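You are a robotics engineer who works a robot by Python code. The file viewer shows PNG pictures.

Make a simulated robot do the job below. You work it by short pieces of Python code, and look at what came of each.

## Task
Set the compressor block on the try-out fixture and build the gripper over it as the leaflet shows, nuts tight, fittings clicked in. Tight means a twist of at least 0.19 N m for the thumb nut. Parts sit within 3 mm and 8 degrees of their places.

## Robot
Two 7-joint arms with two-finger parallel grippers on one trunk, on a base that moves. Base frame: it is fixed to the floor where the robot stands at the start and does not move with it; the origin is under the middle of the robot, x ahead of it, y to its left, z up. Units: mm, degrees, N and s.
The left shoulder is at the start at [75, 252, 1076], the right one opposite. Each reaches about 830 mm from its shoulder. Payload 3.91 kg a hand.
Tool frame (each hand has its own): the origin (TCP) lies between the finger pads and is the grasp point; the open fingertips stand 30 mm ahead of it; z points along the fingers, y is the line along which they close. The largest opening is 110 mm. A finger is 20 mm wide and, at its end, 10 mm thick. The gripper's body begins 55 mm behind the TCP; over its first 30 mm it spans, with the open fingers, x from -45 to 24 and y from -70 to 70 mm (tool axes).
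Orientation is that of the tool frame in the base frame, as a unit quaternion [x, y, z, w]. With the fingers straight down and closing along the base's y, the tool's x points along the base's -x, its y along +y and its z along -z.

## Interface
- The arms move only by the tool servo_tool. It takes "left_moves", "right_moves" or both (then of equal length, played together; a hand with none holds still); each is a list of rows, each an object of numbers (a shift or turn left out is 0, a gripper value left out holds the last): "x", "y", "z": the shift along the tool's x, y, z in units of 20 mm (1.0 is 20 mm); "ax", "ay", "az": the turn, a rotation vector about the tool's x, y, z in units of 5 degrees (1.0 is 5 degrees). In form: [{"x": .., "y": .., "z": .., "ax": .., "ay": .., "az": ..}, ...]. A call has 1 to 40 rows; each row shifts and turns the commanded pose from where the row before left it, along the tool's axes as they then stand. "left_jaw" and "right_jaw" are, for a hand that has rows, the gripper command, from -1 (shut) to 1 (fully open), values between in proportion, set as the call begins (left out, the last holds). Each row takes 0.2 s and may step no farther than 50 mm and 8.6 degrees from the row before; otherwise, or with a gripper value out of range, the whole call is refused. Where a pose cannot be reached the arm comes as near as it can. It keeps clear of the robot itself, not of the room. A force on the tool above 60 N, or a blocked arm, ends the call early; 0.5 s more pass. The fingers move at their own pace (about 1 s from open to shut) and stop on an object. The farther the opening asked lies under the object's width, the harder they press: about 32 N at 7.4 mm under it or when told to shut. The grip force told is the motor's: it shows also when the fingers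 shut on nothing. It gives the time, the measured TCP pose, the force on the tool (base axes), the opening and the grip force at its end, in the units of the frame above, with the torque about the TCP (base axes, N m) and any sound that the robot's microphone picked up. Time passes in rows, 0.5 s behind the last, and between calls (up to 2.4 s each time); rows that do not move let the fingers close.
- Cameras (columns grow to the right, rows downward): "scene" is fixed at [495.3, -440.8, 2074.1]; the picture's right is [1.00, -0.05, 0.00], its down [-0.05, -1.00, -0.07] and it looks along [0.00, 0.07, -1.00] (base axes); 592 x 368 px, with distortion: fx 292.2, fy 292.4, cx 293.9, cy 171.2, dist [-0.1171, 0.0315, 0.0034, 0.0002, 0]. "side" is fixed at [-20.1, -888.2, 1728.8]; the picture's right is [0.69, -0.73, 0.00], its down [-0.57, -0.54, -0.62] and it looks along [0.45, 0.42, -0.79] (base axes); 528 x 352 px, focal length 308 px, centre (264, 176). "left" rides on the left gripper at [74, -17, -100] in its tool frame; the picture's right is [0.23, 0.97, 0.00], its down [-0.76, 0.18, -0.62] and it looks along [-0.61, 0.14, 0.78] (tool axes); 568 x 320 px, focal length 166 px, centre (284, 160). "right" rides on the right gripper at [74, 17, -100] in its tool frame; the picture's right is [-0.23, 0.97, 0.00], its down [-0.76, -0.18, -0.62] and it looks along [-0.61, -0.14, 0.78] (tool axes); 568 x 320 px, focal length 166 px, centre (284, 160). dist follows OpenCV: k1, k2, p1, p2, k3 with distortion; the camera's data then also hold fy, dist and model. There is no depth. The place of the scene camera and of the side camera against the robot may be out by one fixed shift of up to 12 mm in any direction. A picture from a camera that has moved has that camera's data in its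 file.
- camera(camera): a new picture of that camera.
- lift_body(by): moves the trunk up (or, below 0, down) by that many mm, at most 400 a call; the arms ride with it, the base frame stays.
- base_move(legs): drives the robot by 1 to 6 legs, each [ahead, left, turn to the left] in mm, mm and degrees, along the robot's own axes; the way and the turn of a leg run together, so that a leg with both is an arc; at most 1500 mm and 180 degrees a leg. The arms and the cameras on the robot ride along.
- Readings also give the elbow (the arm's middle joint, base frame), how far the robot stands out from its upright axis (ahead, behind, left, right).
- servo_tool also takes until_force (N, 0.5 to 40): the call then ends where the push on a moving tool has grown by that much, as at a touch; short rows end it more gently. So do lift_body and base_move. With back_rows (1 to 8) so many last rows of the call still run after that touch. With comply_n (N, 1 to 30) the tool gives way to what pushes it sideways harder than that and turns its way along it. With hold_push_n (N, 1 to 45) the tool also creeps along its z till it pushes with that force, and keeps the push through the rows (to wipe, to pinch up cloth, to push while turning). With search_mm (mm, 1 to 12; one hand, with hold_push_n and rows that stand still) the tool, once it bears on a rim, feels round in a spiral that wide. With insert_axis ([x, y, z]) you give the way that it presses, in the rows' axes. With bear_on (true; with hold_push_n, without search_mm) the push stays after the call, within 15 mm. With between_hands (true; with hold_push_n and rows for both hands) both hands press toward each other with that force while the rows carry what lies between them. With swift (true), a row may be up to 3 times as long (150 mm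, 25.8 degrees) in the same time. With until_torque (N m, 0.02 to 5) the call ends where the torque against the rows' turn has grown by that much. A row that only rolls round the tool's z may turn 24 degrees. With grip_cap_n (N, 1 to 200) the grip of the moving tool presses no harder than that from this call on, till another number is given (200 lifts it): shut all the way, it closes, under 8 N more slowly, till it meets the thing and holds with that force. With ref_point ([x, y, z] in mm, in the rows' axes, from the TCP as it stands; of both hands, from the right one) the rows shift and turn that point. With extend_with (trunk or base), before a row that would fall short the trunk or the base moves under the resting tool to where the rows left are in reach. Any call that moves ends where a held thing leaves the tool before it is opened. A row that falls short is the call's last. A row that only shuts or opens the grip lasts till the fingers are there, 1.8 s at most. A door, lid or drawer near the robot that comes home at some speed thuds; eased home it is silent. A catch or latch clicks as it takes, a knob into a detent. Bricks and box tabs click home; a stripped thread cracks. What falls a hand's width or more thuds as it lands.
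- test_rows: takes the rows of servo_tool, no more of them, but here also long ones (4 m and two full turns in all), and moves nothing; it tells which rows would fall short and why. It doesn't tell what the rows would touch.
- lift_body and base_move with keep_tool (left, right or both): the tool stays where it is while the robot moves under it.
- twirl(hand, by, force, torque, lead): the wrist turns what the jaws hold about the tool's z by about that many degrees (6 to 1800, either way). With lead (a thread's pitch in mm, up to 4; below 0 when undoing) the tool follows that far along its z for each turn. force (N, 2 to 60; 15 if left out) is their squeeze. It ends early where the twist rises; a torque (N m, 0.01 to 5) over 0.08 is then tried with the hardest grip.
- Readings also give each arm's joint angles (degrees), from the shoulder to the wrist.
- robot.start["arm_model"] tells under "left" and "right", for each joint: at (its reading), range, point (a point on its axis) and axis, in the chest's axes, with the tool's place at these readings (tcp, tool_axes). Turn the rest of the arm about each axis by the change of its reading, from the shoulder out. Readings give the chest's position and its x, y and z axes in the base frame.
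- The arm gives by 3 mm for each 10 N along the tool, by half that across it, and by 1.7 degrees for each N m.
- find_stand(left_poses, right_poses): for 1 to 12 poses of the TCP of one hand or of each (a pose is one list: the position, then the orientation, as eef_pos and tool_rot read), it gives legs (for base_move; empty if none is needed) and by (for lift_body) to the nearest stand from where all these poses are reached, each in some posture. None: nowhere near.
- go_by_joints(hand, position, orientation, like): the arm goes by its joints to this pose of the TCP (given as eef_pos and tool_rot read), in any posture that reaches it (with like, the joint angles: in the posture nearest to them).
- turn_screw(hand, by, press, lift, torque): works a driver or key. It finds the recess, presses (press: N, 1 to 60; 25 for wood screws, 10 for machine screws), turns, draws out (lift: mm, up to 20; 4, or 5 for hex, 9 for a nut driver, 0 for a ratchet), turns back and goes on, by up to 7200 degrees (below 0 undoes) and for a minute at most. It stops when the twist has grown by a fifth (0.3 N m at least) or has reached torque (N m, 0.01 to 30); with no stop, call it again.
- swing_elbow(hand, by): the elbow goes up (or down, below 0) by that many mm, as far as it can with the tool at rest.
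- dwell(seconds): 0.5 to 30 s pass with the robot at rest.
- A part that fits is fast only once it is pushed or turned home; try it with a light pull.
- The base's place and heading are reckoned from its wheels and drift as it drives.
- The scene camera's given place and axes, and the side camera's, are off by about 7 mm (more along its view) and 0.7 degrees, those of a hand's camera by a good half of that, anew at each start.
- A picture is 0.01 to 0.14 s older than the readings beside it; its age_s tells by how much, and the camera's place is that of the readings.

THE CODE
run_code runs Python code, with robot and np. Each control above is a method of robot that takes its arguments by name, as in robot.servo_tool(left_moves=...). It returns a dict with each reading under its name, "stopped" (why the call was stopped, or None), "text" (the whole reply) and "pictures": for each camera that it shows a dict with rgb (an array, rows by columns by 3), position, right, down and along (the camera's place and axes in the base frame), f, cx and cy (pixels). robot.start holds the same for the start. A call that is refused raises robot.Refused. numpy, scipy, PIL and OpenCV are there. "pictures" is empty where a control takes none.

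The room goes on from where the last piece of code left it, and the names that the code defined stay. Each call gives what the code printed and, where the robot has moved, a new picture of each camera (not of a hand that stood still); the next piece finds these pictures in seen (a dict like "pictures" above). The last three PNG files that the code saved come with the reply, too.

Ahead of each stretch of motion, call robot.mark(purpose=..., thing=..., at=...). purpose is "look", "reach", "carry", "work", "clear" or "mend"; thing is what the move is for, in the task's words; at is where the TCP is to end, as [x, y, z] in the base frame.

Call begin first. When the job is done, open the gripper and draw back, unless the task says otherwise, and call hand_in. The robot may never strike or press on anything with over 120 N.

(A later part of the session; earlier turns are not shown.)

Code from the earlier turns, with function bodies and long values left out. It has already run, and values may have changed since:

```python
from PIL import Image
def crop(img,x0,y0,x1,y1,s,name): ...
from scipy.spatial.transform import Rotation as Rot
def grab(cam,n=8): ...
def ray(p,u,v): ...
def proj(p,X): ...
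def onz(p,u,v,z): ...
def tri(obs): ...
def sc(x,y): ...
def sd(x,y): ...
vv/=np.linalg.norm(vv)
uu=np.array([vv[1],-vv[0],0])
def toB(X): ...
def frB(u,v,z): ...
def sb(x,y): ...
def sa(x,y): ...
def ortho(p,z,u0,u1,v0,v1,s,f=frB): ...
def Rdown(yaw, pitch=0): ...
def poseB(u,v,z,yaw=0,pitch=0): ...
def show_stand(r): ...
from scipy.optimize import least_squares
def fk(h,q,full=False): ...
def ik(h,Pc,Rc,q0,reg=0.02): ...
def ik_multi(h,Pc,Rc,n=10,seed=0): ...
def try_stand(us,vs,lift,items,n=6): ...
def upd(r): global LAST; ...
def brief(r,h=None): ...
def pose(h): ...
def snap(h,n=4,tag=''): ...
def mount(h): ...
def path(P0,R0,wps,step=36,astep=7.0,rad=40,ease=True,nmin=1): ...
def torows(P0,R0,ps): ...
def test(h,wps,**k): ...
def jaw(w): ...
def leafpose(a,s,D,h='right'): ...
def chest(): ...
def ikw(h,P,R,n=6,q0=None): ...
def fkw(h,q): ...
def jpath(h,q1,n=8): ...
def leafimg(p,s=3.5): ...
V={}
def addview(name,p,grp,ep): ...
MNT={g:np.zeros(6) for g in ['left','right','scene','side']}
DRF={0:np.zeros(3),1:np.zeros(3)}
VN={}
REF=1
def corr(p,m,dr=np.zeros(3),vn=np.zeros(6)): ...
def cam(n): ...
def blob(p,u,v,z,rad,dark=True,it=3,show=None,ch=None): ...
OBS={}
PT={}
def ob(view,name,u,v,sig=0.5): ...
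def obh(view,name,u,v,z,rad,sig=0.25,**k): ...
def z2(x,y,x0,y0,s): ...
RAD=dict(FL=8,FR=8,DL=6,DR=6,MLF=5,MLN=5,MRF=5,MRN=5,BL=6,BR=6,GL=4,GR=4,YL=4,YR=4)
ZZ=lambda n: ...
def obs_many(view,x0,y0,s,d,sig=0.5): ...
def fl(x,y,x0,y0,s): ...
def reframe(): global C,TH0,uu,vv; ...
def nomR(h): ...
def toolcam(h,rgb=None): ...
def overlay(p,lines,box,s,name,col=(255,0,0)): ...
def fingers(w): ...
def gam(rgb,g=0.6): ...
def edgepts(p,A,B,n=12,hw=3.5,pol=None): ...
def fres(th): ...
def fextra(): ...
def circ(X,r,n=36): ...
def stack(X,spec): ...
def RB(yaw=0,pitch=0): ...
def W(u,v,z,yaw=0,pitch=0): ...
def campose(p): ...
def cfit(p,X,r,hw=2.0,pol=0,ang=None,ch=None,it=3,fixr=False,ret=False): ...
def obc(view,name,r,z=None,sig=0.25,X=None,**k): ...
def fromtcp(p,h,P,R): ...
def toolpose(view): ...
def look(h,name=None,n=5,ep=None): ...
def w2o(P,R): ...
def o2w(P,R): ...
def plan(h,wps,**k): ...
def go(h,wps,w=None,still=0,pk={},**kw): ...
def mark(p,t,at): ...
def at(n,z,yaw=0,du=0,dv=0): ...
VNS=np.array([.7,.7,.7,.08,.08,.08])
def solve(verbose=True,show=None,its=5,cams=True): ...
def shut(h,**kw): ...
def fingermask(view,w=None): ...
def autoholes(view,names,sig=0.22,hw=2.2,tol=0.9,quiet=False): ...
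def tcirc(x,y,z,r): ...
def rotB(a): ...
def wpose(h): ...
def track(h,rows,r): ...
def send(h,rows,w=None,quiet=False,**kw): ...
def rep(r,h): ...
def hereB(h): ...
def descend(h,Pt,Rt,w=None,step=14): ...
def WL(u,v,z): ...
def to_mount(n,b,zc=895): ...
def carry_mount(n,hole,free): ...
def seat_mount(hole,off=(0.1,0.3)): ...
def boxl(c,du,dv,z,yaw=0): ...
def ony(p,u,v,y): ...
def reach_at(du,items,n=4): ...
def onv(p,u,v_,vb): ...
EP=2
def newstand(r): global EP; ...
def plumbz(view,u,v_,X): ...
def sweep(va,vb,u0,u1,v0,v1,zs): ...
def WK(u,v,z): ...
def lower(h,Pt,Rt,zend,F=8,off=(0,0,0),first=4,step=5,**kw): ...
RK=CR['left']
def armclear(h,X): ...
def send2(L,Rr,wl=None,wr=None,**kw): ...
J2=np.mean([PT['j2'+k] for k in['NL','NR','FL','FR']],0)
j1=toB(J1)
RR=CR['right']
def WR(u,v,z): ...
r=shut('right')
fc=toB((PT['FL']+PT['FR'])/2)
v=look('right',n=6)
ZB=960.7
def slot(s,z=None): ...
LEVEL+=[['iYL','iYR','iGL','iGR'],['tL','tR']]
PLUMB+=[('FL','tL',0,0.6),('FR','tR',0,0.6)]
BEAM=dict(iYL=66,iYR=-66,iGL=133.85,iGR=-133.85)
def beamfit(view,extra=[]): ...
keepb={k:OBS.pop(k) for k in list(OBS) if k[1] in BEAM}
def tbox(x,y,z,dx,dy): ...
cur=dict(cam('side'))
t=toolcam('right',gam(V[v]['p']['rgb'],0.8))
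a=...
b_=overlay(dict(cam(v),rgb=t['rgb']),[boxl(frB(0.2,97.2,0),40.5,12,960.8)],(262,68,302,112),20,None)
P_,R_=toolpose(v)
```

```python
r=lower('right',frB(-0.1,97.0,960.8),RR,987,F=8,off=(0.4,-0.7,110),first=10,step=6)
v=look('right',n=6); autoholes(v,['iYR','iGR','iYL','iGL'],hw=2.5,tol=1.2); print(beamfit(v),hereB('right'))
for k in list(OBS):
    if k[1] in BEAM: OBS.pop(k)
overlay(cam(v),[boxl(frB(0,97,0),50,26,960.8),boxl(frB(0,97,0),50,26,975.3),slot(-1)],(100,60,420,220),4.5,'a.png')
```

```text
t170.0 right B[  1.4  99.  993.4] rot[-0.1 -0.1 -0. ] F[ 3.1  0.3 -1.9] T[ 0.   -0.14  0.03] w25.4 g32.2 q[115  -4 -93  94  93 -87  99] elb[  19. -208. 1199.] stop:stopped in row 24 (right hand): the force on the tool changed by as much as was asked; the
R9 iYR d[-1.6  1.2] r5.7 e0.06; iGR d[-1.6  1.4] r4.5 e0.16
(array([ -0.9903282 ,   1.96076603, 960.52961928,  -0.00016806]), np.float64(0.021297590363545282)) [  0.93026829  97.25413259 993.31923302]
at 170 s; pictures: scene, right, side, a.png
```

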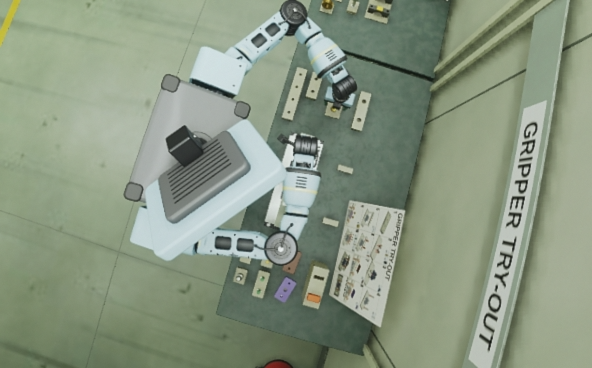

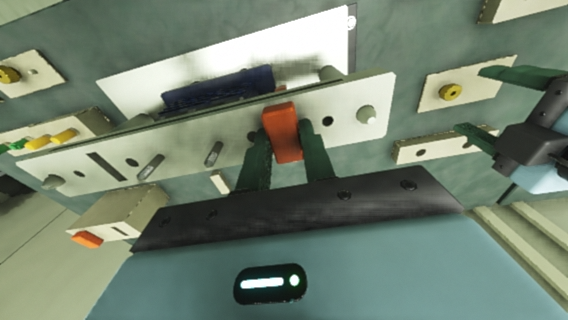

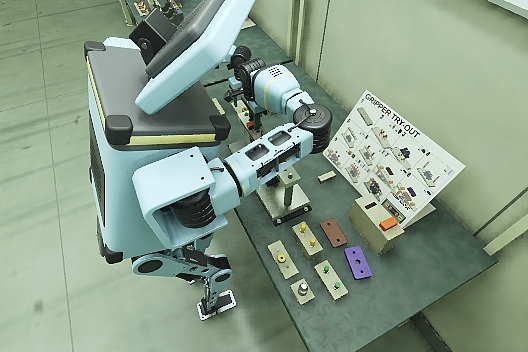

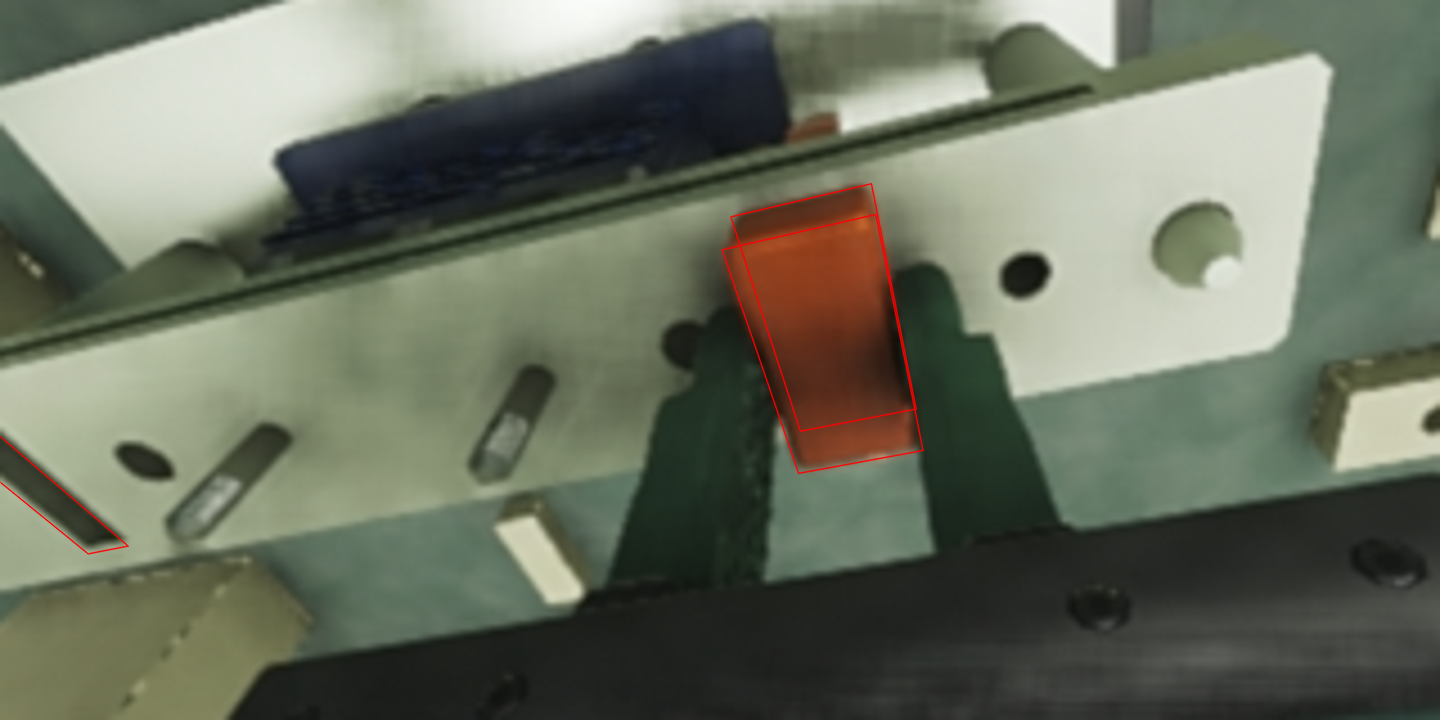

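```python
b=hereB('right'); mark('clear','orange jaw',frB(b[0],b[1],1045))
send('right',[{}],w=44)
j2=toB(J2); mark('reach','second orange jaw',frB(j2[0],j2[1],927))
go('right',[WR(b[0],b[1],1050),WR(j2[0]-15,j2[1]+40,1010),WR(j2[0],j2[1],975),WR(j2[0],j2[1],955)],pk=dict(rad=28,step=40))
v=look('right',n=6); autoholes(v,['puL','puR'],hw=3,tol=1.5); solve(show=[],cams=False); print(hereB('right'))
overlay(cam(v),[boxl(J2,49,25,908.8),boxl(J2,49,25,894.3),[PT[n] for n in['hjNL','hjNR','hjFR','hjFL','hjNL']]],(220,50,400,170),7,'a.png')
```

```text
t170.6 right B[  0.2  96.5 993.9] rot[-0.1 -0.1 -0. ] F[-0.3 -0.4  0.7] T[ 0.   -0.01  0.01] w44.5 g0.1 q[115  -4 -93  95  93 -87  99] elb[  19. -208. 1199.] stop:
t174.7 right B[ 204.7 -419.   955. ] rot[-0.1 -0.  -0. ] F[-0.   0.4  0.6] T[ 0.   -0.04 -0.04] w44.5 g0.1 q[108  53 -91  76  89 -85  24] elb[ -87. -513. 1169.] stop:
R10 
drift {0: array([-1.56, 10.02,  0.87]), 2: array([ 1.08, -0.91, -0.01]), 3: array([ 0.01, -1.53, -0.22])} chi2 277.5 dof 621 last view R8 [-0.08 -0.24  0.2  -0.03  0.01 -0.03]
[ 204.15699912 -418.87772717  956.10910177]
at 175 s; pictures: scene, right, side, a.png
```

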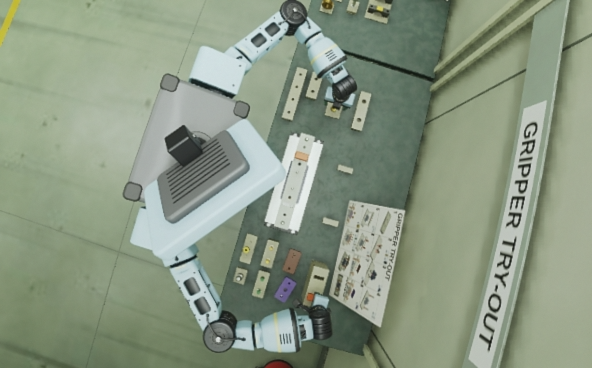

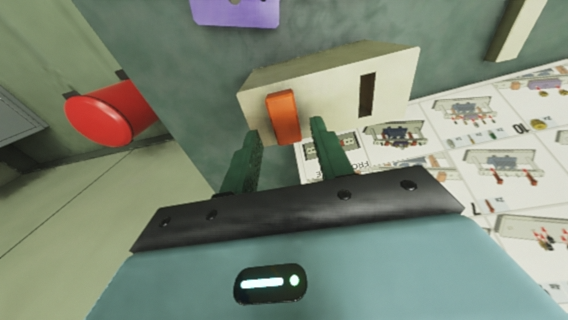

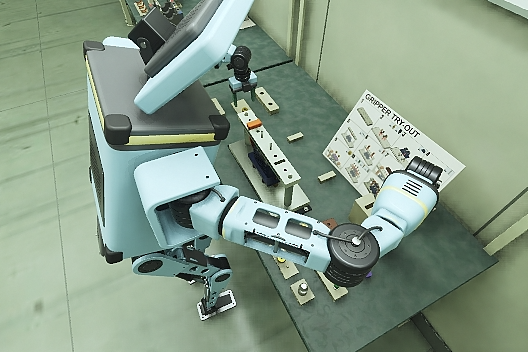

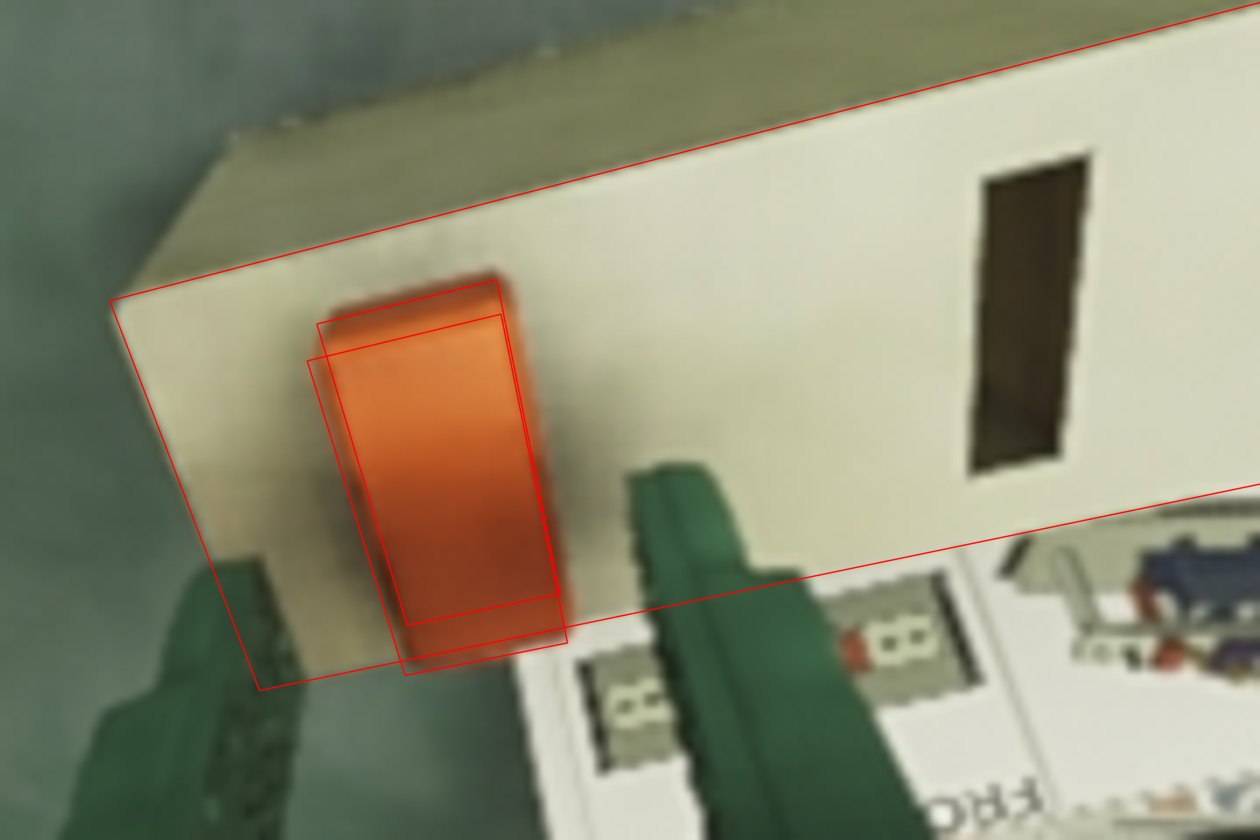

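```python
j2=toB(J2)+[-0.9,1.1,0]
descend('right',frB(j2[0],j2[1],927),RR)
r=shut('right'); assert 21<r['right_width']<28
mark('carry','second orange jaw',frB(0,-95,994))
go('right',[WR(j2[0],j2[1],1085),WR(65,-135,1118),WR(0,-95,1113)],pk=dict(rad=30,step=34))
v=look('right',n=6); autoholes(v,['iYR','iGR','iYL','iGL'],hw=2.5,tol=1.2)
overlay(cam(v),[slot(-1),boxl(frB(*fc),56,370,ZB)]+[circ(PT[n],RAD[n]) for n in['iYL','iYR','iGL','iGR']],(200,30,490,200),5,'a.png')
```

```text
t175.9 right B[ 200.3 -419.4  925.8] rot[ 0.  -0.1 -0. ] F[-0.5  0.   1.3] T[0.04 0.03 0.  ] w44.5 g0.0 q[105  53 -91  76  88 -82  24] elb[ -89. -514. 1155.] stop:
t176.4 right B[ 200.4 -419.2  925.9] rot[ 0.  -0.1 -0. ] F[ 0.6  1.  -0.3] T[-0.01  0.01  0.01] w25.4 g31.5 q[105  53 -91  77  88 -82  24] elb[ -89. -514. 1155.] stop:
t180.4 right B[   0.4  -94.2 1112.1] rot[ 0.  -0.1 -0. ] F[-0.1 -0.4 -2.6] T[-0.02 -0.03  0.  ] w25.4 g31.4 q[126  29 -84 120 108 -95  92] elb[ -14. -398. 1267.] stop:
R11 iYR d[-0.7  0.6] r5.5 e0.10; iGR d[0.5 0. ] r3.3 e0.27; iYL d[-0.5  0.2] r5.2 e0.07; iGL d[-0.4 -0.1] r4.4 e0.13
at 180 s; pictures: scene, right, side, a.png
```

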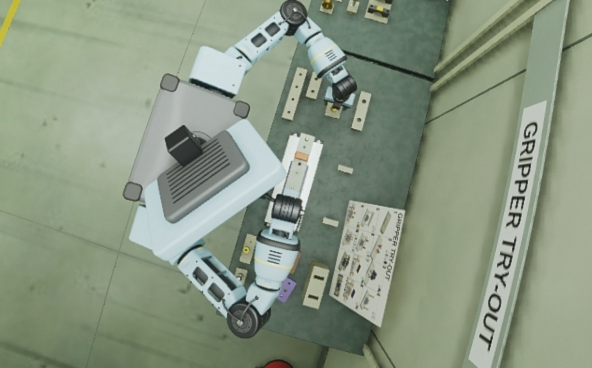

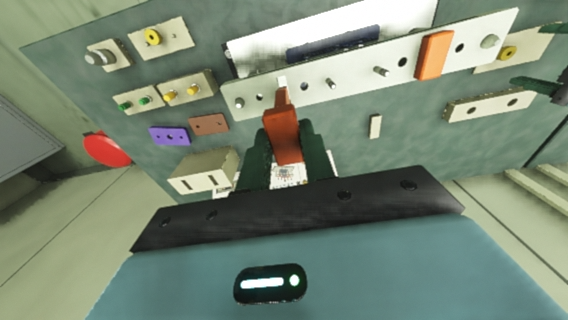

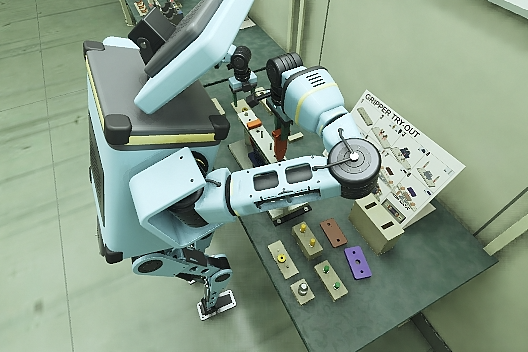

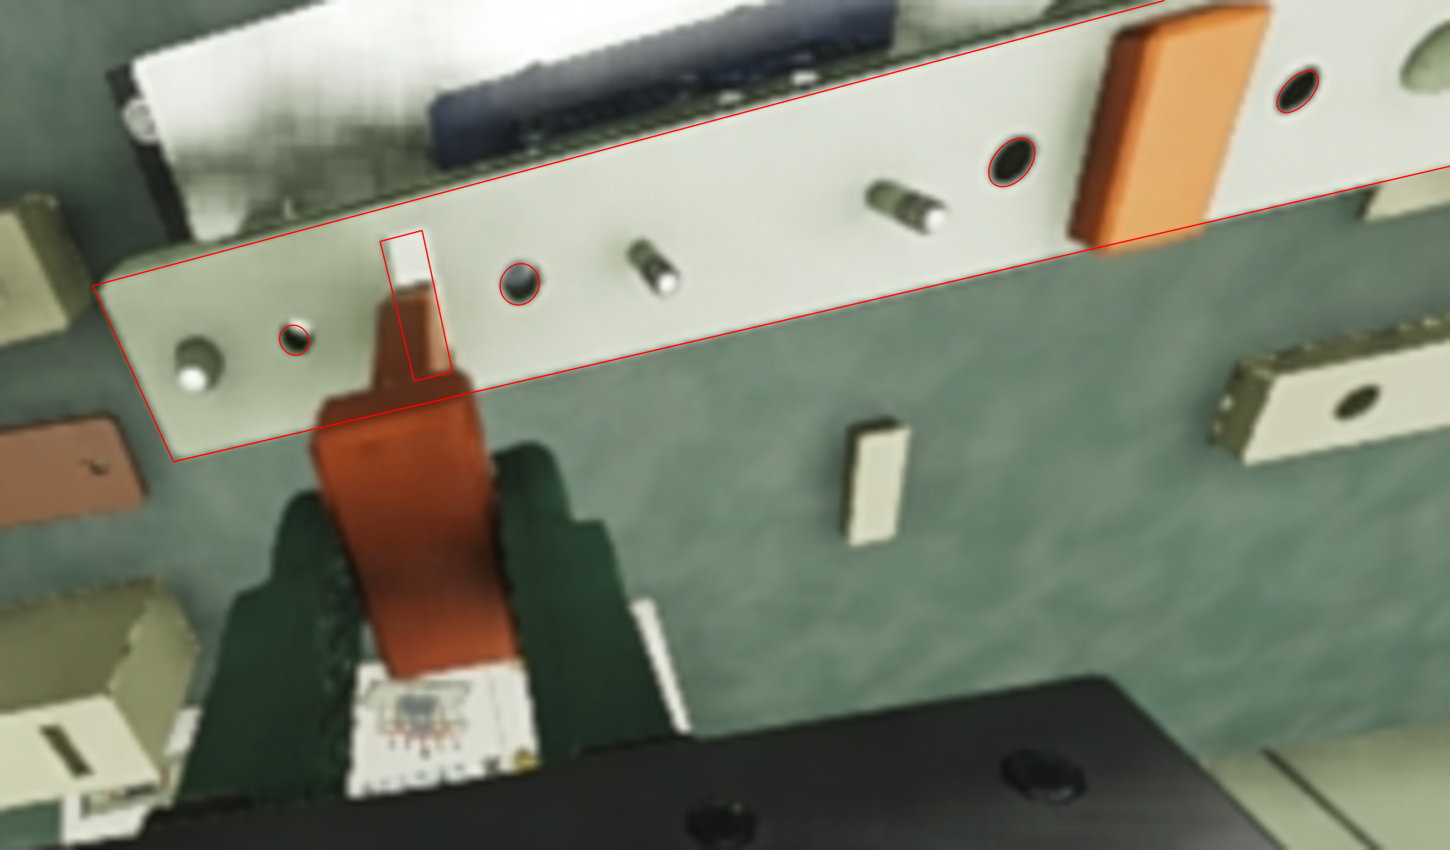

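```python
DIFF=[]
def solve(verbose=True,show=None,its=4,cams=False):
    names=sorted({n for (_,n) in OBS}); ix={n:i for i,n in enumerate(names)}
    for n in names:
        if n not in PT:
            o=[(cam(v),*OBS[(v,m)][:2]) for (v,m) in OBS if m==n]
            PT[n]=tri(o)[0] if len(o)>1 else onz(*o[0],830)
    gs=list(MNT); eps=[e for e in DRF if e!=REF]; vs=[v for v in V if V[v]['grp'] in('left','right') and any(k[0]==v for k in OBS)]
    byv={v:[(ix[n],)+OBS[(w,n)] for (w,n) in OBS if w==v] for v in V}; byv={v:np.array(a) for v,a in byv.items() if a}
    og={g:6*i for i,g in enumerate(gs)}; o=6*len(gs); oe={e:o+3*i for i,e in enumerate(eps)}; o+=3*len(eps); ov={v:o+6*i for i,v in enumerate(vs)}; op=o+6*len(vs)
    x=np.concatenate([MNT[g] for g in gs]+[DRF[e] for e in eps]+[VN.get(v,np.zeros(6)) for v in vs]+[PT[n] for n in names]).astype(float); N=len(x)
    def unpack(x):
        for g in gs: MNT[g]=x[og[g]:og[g]+6]
        for e in eps: DRF[e]=x[oe[e]:oe[e]+3]
        for v in vs: VN[v]=x[ov[v]:ov[v]+6]
        X=x[op:].reshape(-1,3)
        for k,n in enumerate(names): PT[n]=X[k]
        return X
    sig=np.concatenate([[2.5,2.5,3,.3,.3,.3] if g in('left','right') else [12,12,14,.6,.6,.6] for g in gs]+[[10,10,1.]]*len(eps)+[VNS]*len(vs)+[[1e4,1e4,60]]*len(names)); mu=np.zeros(N); mu[op+2::3]=x[op+2::3]
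    X=unpack(x); rows=[]; bL=[]
    for L_ in LEVEL:
        id_=[op+3*ix[n]+2 for n in L_ if n in ix]
        if len(id_)>1:
            for j in id_:
                r_=np.zeros(N); r_[id_]=-1/len(id_); r_[j]+=1; rows.append(r_/0.15); bL.append(0)
    for a,b,d,sg in DIFF:   # PT[b]-PT[a] in bench axes
        if a in ix and b in ix:
            for k,ax in enumerate([uu,vv,np.array([0,0,1.])]):
                if sg[k]: r_=np.zeros(N); r_[op+3*ix[a]:op+3*ix[a]+3]=-ax/sg[k]; r_[op+3*ix[b]:op+3*ix[b]+3]=ax/sg[k]; rows.append(r_); bL.append(d[k]/sg[k])
    JL=np.array(rows); bL=np.array(bL); e0=fextra(); Jf=np.zeros((len(e0),N))
    for j in range(12): x[j]+=1e-3; Jf[:,j]=(fextra()-e0)/1e-3; x[j]-=1e-3
    for it in range(its):
        eL=JL@x-bL; H=np.diag(1/sig**2)+JL.T@JL+Jf.T@Jf; e0=fextra(); gr=(x-mu)/sig**2+JL.T@eL+Jf.T@e0; cost=(((x-mu)/sig)**2).sum()+eL@eL+e0@e0; m=op+len(JL)+len(e0)
        for v,a in byv.items():
            id_=a[:,0].astype(int); c=cam(v); p0=proj(c,X[id_]); e=(p0-a[:,1:3])/a[:,3:4]; J=np.zeros((len(a),2,N))
            cols=list(range(og[V[v]['grp']],og[V[v]['grp']]+6))
            if v in ov:
                cols+=list(range(ov[v],ov[v]+6))
                if V[v]['ep'] in oe: cols+=list(range(oe[V[v]['ep']],oe[V[v]['ep']]+3))
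            for j in cols:
                x[j]+=1e-4; J[:,:,j]=(proj(cam(v),X[id_])-p0)/1e-4; x[j]-=1e-4
            for k in range(3):
                d=(proj(c,X[id_]+np.eye(3)[k]*1e-3)-p0)/1e-3
                for i in range(len(a)): J[i,:,op+3*id_[i]+k]=d[i]
            w=np.ones(len(a)) if it<2 else 1/np.sqrt(np.sqrt(1+(e**2).sum(1)/4))
            J=(J/a[:,3][:,None,None]*w[:,None,None]).reshape(-1,N); e=(e*w[:,None]).ravel(); nz=np.flatnonzero(np.abs(J).sum(0)); Jz=J[:,nz]; H[np.ix_(nz,nz)]+=Jz.T@Jz; gr[nz]+=Jz.T@e; cost+=e@e; m+=len(e)
        x-=np.linalg.solve(H,gr)
    sd_=np.sqrt(np.diag(np.linalg.inv(H))); X=unpack(x.copy())
    if verbose:
        if cams:
            for g in gs[:2]: print(g,MNT[g].round(2),'+-',sd_[og[g]:og[g]+6].round(2))
        print('drift',DRF[EP].round(2),'chi2',round(cost,1),'dof',m-N, 'last view',vs[-1],VN[vs[-1]].round(2))
        for (v,n),(a,b,sg) in OBS.items():
            e=proj(cam(v),PT[n])[0]-[a,b]
            if np.linalg.norm(e)>3.5*sg: print('  bad',v,n,e.round(2))
        sp=sd_[op:].reshape(-1,3)
        for k,n in enumerate(names):
            if show is None or n in show: print(n,toB(PT[n]).round(1),sp[k].round(1))
PT['sR']=frB(0.3,-31,993); RAD.update(sL=2.2,sR=2.2,tL=3.2,tR=3.2)
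DIFF+=[('iYR','iYL',(0,132,0),(.3,.1,.1)),('iGR','iYR',(0,67.85,0),(.2,.1,.1)),('iYL','iGL',(0,67.85,0),(.2,.1,.1)),('iYR','sR',(0,34,32),(.2,.3,1.5)),('sL','iYL',(0,34,-32),(.2,.3,1.5)),('FL','tL',(0,0,165),(.7,.7,2)),('FR','tR',(0,0,165),(.7,.7,2))]; LEVEL.append(['sL','sR'])
OBS.pop((v,'iGR'),None)
autoholes('R8',['iYR','iGR'],hw=2.5,tol=1.2); obc('R8','iYL',5.6,hw=2,sig=0.4); autoholes('R9',['iYR','iGR'],hw=2.5,tol=1.2)
obs_many('R9',100,60,4.5,dict(iGL=(1025,275),tL=(1222,272)),sig=0.3); obs_many('R8',130,30,5,dict(tL=(1008,259),sL=(551,387)),sig=0.3)
obs_many(v,200,30,5,dict(tR=(193,378),sR=(666,281),sL=(934,216),fxNR=(133,66)),sig=0.3)
solve(show=['iYL','iYR','iGL','iGR','sL','sR','tL','tR'],cams=True)
t=toolcam('right',gam(V[v]['p']['rgb'],0.8)); SR=(PT['iYR']*(133.85-96)+PT['iGR']*30)/67.85; print(toB(SR))
a=overlay(t,[tbox(1,0,98,38,10),[(20,-5,98),(20,-5,55)],[(20,5,98),(20,5,55)],tbox(1,0,133,26,10)],(262,68,302,112),20,None)
b_=overlay(dict(cam(v),rgb=t['rgb']),[boxl(SR,40.5,12,SR[2])],(262,68,302,112),20,None)
Image.fromarray(np.hstack([a,b_])).save('a.png')
P_,R_=toolpose(v); print(R_.inv().apply(SR-P_),np.degrees((R_*RB().inv()).as_rotvec()))
```

```text
R8 iYR d[-0.9  0.2] r5.4 e0.06; iGR d[-1.   0.1] r4.3 e0.08
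R8 iYL shift [-1.18  0.23] r 5.57 e 0.13
R9 iYR d[-1.6  1.2] r5.7 e0.06; iGR d[-1.6  1.4] r4.5 e0.16
left [ 0.77  1.66 -2.34  0.06 -0.26 -0.06] +- [0.17 0.39 0.65 0.06 0.04 0.04]
right [-1.33  2.3   1.46  0.03  0.27  0.33] +- [0.18 0.41 0.65 0.08 0.06 0.04]
drift [-0.07 -1.73 -0.21] chi2 284.3 dof 658 last view R11 [-0.42 -0.22  0.58 -0.02  0.06  0.01]
iGL [ -0.5 134.8 960.3] [0.6 0.4 0.8]
iGR [  -0.5 -132.9  960.3] [0.6 0.4 0.8]
iYL [ -0.5  66.9 960.3] [0.6 0.4 0.8]
iYR [ -0.6 -65.1 960.3] [0.6 0.4 0.8]
sL [ -0.6  32.9 991.2] [0.6 0.5 1. ]
sR [ -0.6 -31.1 991.2] [0.6 0.5 1. ]
tL [  0.1 166.  973. ] [0.6 0.4 1.1]
tR [   0.2 -163.5  973. ] [0.6 0.6 1.1]
[ -0.55105005 -95.06809714 960.26815208]
[  1.29623272  -0.31533868 152.76244742] [-0.02769926 -0.11610436 -0.02017133]
at 180 s; pictures: a.png
```

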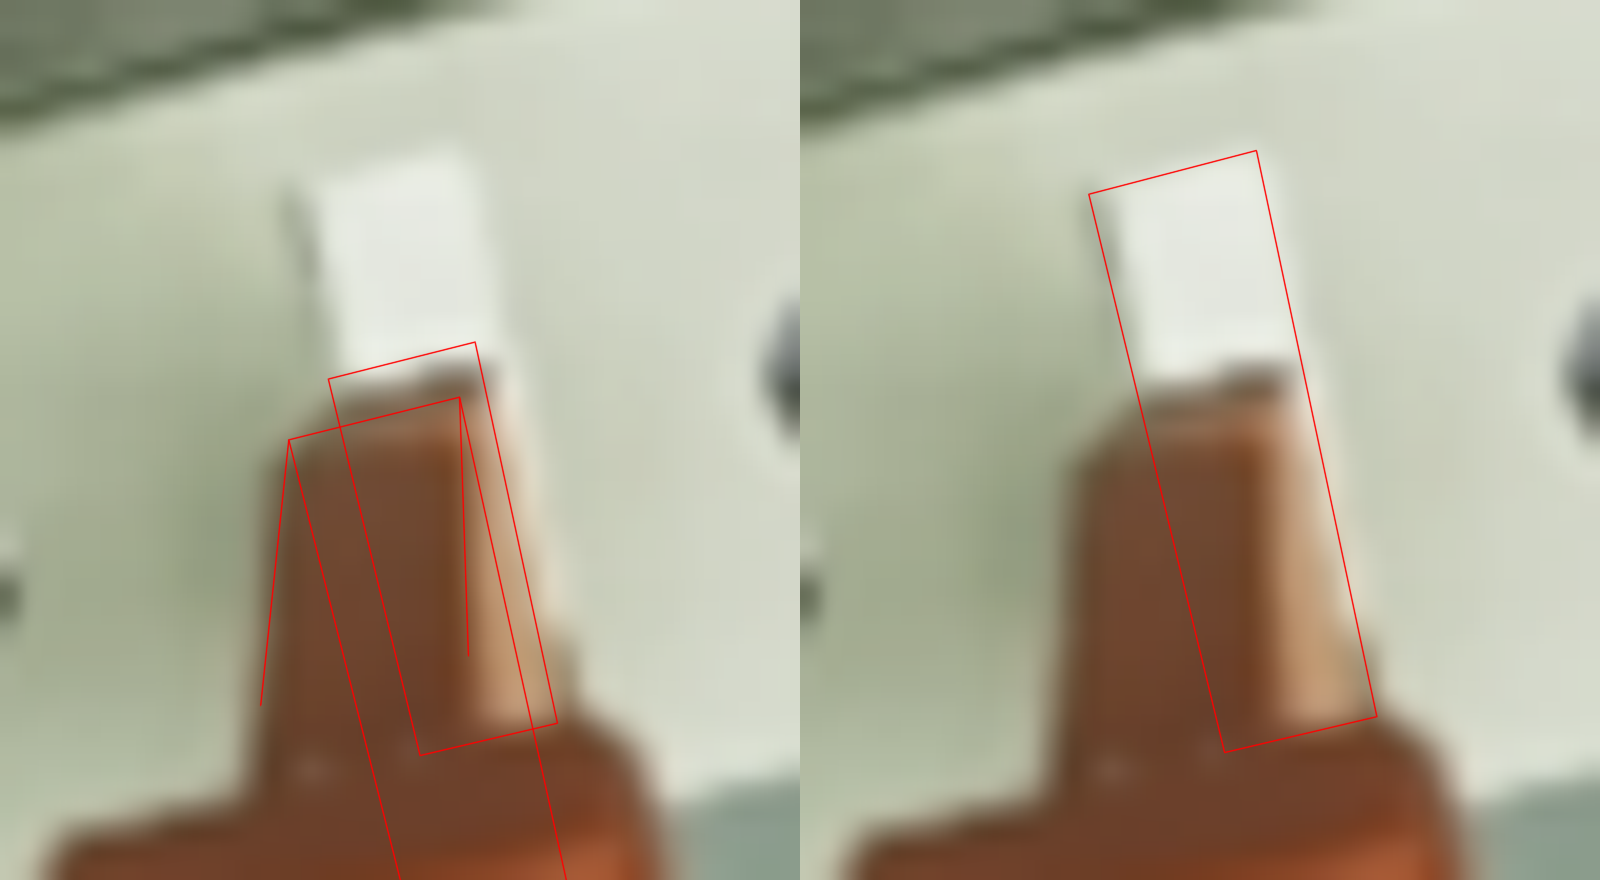

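```python
r=lower('right',SR,RR,985,F=8,off=(-0.2,0,110),first=6,step=6)
v=look('right',n=6); autoholes(v,['iYL','iGL','iGR'],hw=2.5,tol=1.2); solve(show=[]); b=hereB('right'); print(b)
assert 990<b[2]<996
mark('clear','second orange jaw',frB(b[0],b[1],1045))
send('right',[{}],w=46)
RAD.update(brL=4.2,brR=4.2)
for vw in ['R4','R6']: autoholes(vw,['puL','puR'],hw=2.5,tol=1.5); obc(vw,'brL',4.2,hw=2.5); obc(vw,'brR',4.2,hw=2.5,pol=1)
solve(show=['brL','brR','puL','puR'])
BRc=(PT['brL']+PT['brR'])/2; d=toB(PT['brL'])-toB(PT['brR']); ybr=-np.degrees(np.arctan2(d[0],d[1])); PUc=(PT['puL']+PT['puR'])/2; d2=toB(PT['puL'])-toB(PT['puR']); ypu=-np.degrees(np.arctan2(d2[0],d2[1])); print(toB(BRc),ybr,np.hypot(*d[:2]),toB(PUc),ypu,np.hypot(*d2[:2]))
L_=[boxl(BRc,56,100,BRc[2],ybr),boxl(BRc,56,100,BRc[2]-4,ybr),boxl(PUc,56,100,PUc[2],ypu),boxl(PUc,56,100,PUc[2]-12,ypu)]
overlay(cam('R6'),L_,(165,10,330,105),9,'a.png'); overlay(dict(cam('L10'),rgb=gam(V['L10']['p']['rgb'])),L_,(0,60,110,150),10,'b.png'); overlay(dict(cam('L4'),rgb=gam(V['L4']['p']['rgb'])),L_,(0,85,135,170),10,'c.png')
```

```text
t186.3 right B[ -0.2 -95.5 992.1] rot[ 0.1 -0.3 -0. ] F[ 2.8  0.7 -0.7] T[ 0.04 -0.07 -0.02] w25.4 g32.1 q[115  29 -94 124  91 -86  95] elb[  -5. -404. 1197.] stop:stopped in row 23 (right hand): the force on the tool changed by as much as was asked; the
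R12 iYL d[1.8 0.6] r5.7 e0.11
drift [-0.16 -1.7  -0.21] chi2 287.4 dof 660 last view R12 [-0.85  0.39 -0.4   0.    0.04  0.03]
[ -0.45524052 -94.75079169 992.20505863]
t186.9 right B[ -1.1 -96.2 992.1] rot[ 0.1 -0.3 -0. ] F[-0.1 -0.8 -0.7] T[ 0.   -0.01  0.02] w46.4 g0.1 q[115  29 -94 124  91 -86  95] elb[  -3. -402. 1200.] stop:
R4 puL d[ 0.  -0.6] r3.5 e0.06; puR d[ 0.2 -0.5] r3.5 e0.09
R4 brL shift [-0.1  -0.22] r 5.72 e 0.13
R4 brR shift [ 0.08 -0.13] r 4.12 e 0.05
R6 puL d[ 0.2 -0.1] r3.7 e0.05; puR d[ 0.2 -0. ] r3.9 e0.10
R6 brL shift [0.74 0.28] r 5.62 e 0.15
R6 brR shift [0.42 0.3 ] r 4.37 e 0.06
drift [-0.21 -1.74 -0.21] chi2 289.1 dof 668 last view R12 [-0.85  0.39 -0.39  0.    0.04  0.03]
brL [  88.4 -295.8  793.6] [0.7 0.4 1.7]
brR [  83.5 -359.4  793.6] [0.6 0.5 1.7]
puL [ 100.5 -419.4  799.7] [0.6 0.5 1.2]
puR [  83.5 -481.3  799.7] [0.6 0.7 1.2]
[  85.94974332 -327.59127711  793.58496265] -4.417581292040365 63.72163903610914 [  91.98412614 -450.33029803  799.67753523] -15.308230052181138 64.15718929699901
at 187 s; pictures: scene, right, side, a.png, b.png, c.png
```

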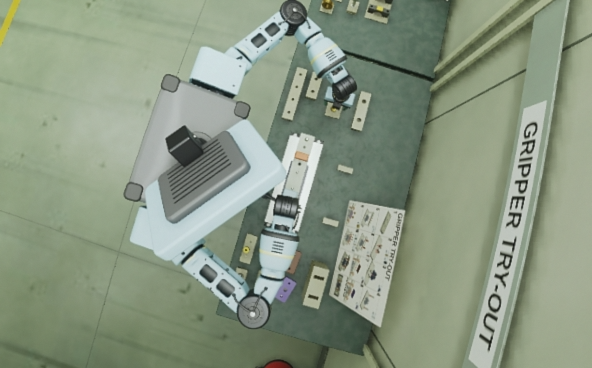

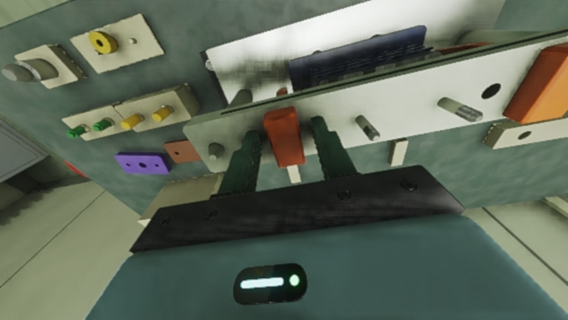

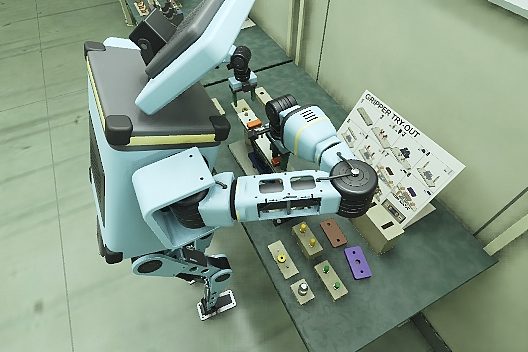

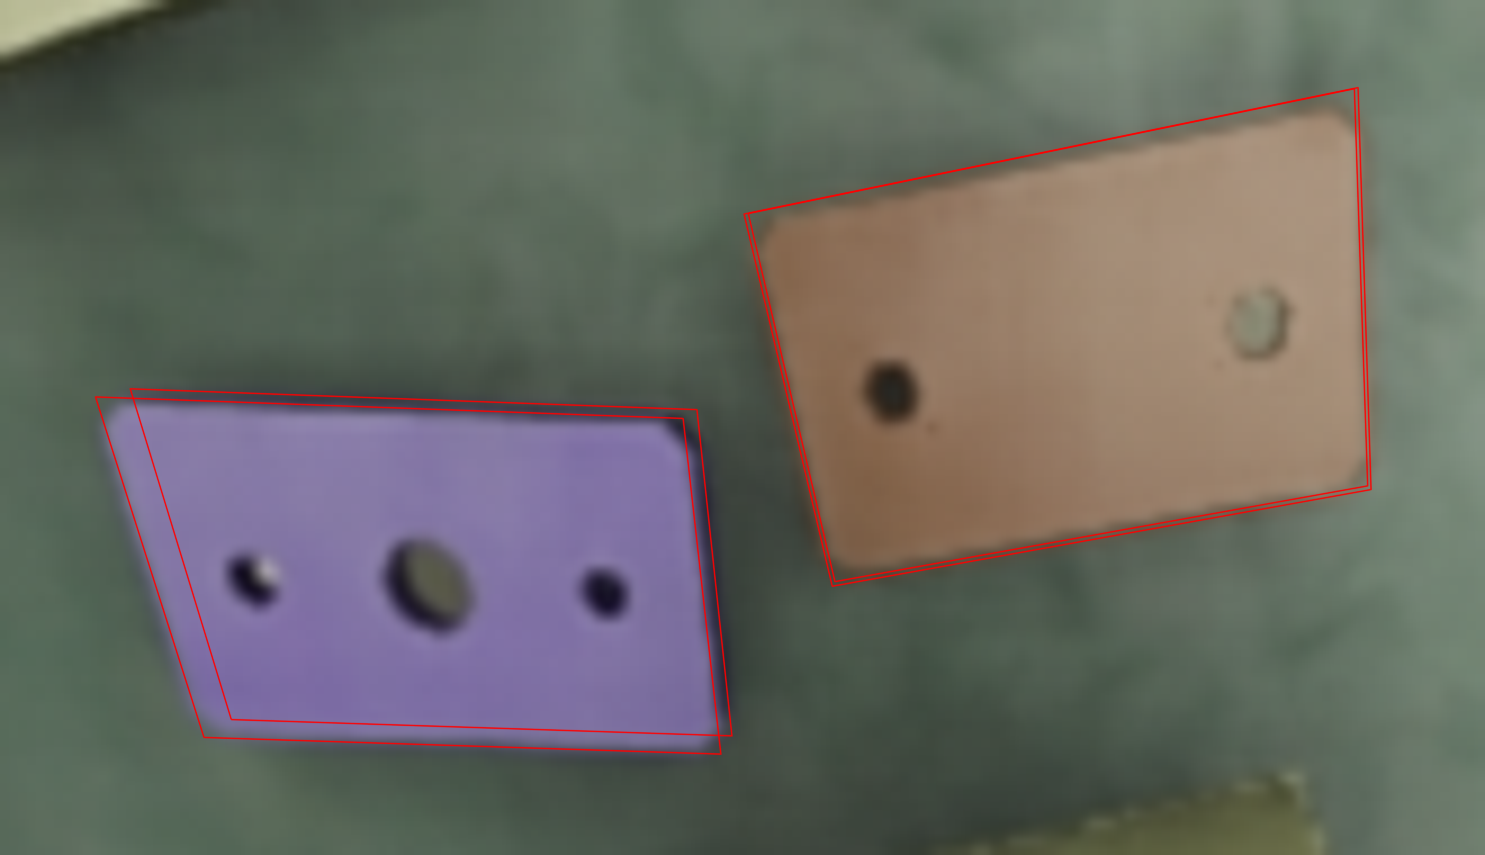

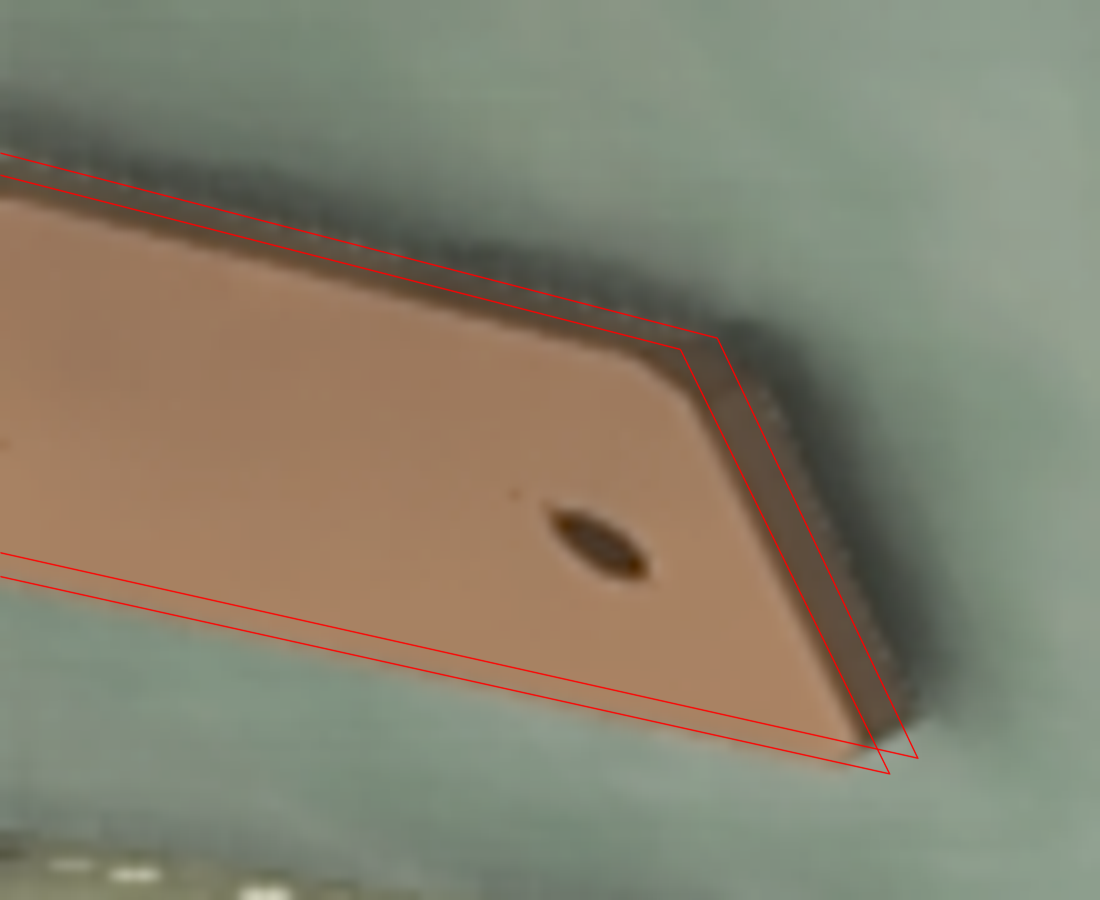

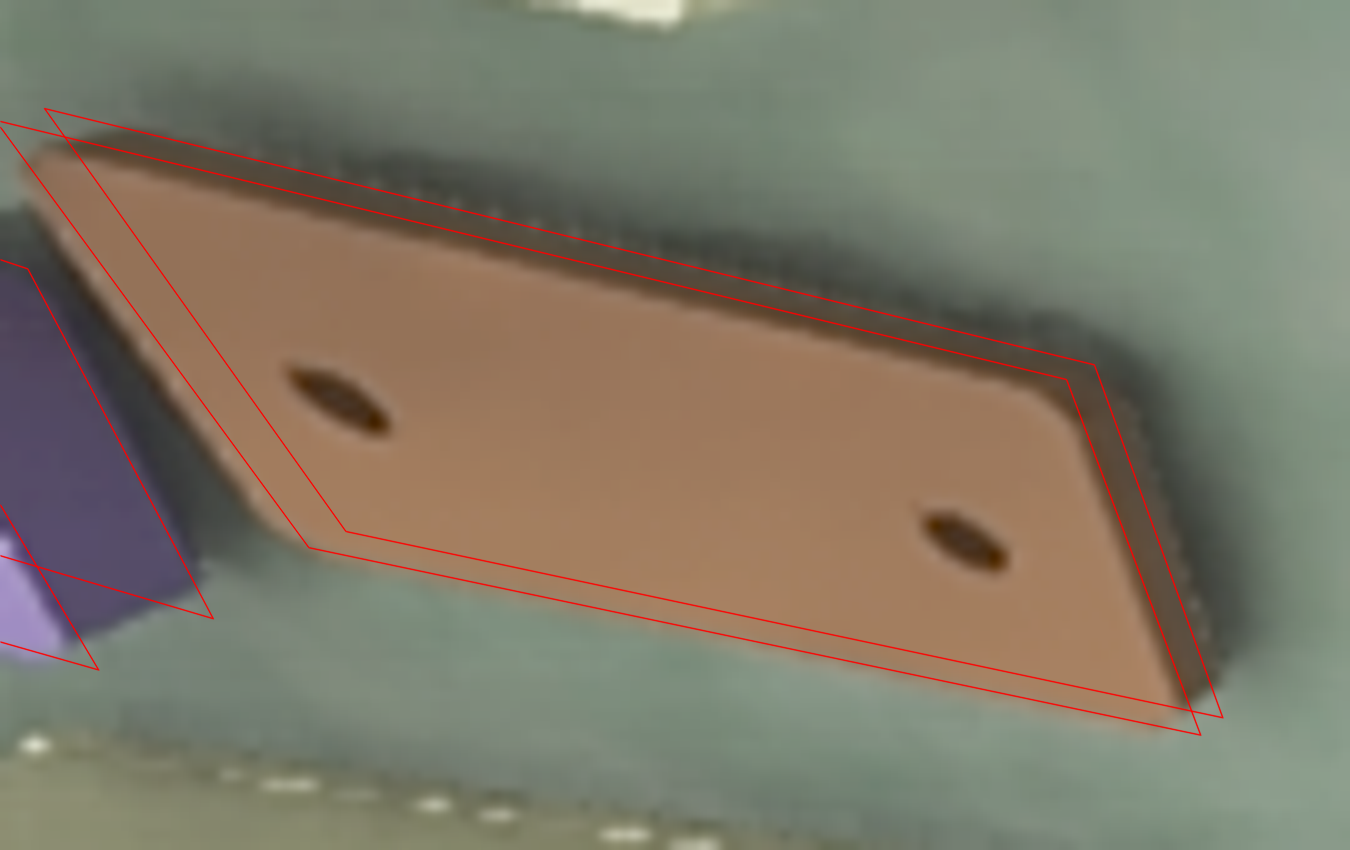

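```python
for vw in ['L4','L10','L13']:
    for n in ['brL','brR']:
        px=proj(cam(vw),PT[n])[0]
        if px[0]>8: obc(vw,n,4.3,hw=3,pol=1,sig=0.3)
solve(show=['brL','brR'])
BRc=(PT['brL']+PT['brR'])/2; d=toB(PT['brL'])-toB(PT['brR']); ybr=-np.degrees(np.arctan2(d[0],d[1])); g=toB(BRc); print(g,ybr)
def WY(h,u,v,z,yaw):
    base={'right':RR}[h] if h=='right' else Rot.from_euler('z',90,degrees=True)*RK
    return frB(u,v,z),Rot.from_euler('z',yaw,degrees=True)*base
b=hereB('right'); mark('reach','brown gasket',frB(g[0],g[1],819))
wps=[WR(b[0],b[1],1035),WY('right',55,-290,1020,70),WY('right',g[0],g[1],940,90+ybr),WY('right',g[0],g[1],850,90+ybr)]
test('right',wps,rad=30)
go('right',wps,w=72,pk=dict(rad=30,step=36))
v=look('right',n=6)
overlay(cam(v),[boxl(BRc,54,100,BRc[2],ybr),circ(PT['brL'],4.3),circ(PT['brR'],4.3),circ(PT['puL'],4),circ(PT['puR'],4)],(180,0,420,200),5,'a.png')
```

```text
L4 brL shift [ 1.68 -1.65] r 4.27 e 0.12
L4 brR shift [ 1.44 -2.3 ] r 4.24 e 0.16
L10 brL shift [ 1.71 -2.03] r 4.25 e 0.09
L13 brL shift [ 1.81 -1.5 ] r 4.12 e 0.12
L13 brR shift [ 1.19 -1.94] r 4.12 e 0.16
drift [-0.17 -1.72 -0.21] chi2 292.7 dof 678 last view R12 [-0.84  0.39 -0.39  0.    0.04  0.03]
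brL [  88.6 -295.7  794.9] [0.4 0.4 0.8]
brR [  83.4 -359.3  794.9] [0.5 0.5 0.8]
[  86.0070237  -327.49577961  794.9089316 ] -4.672202548198902
18 rows: every row is in reach
t191.0 right B[  85.8 -325.7  851.2] rot[-0.   0.1 85.1] F[ 0.4  0.  -0.2] T[ 0.01 -0.02  0.01] w72.2 g0.2 q[ 99  59 -98 108  77 -74 -34] elb[-114. -533. 1136.] stop:
at 191 s; pictures: scene, right, side, a.png
```

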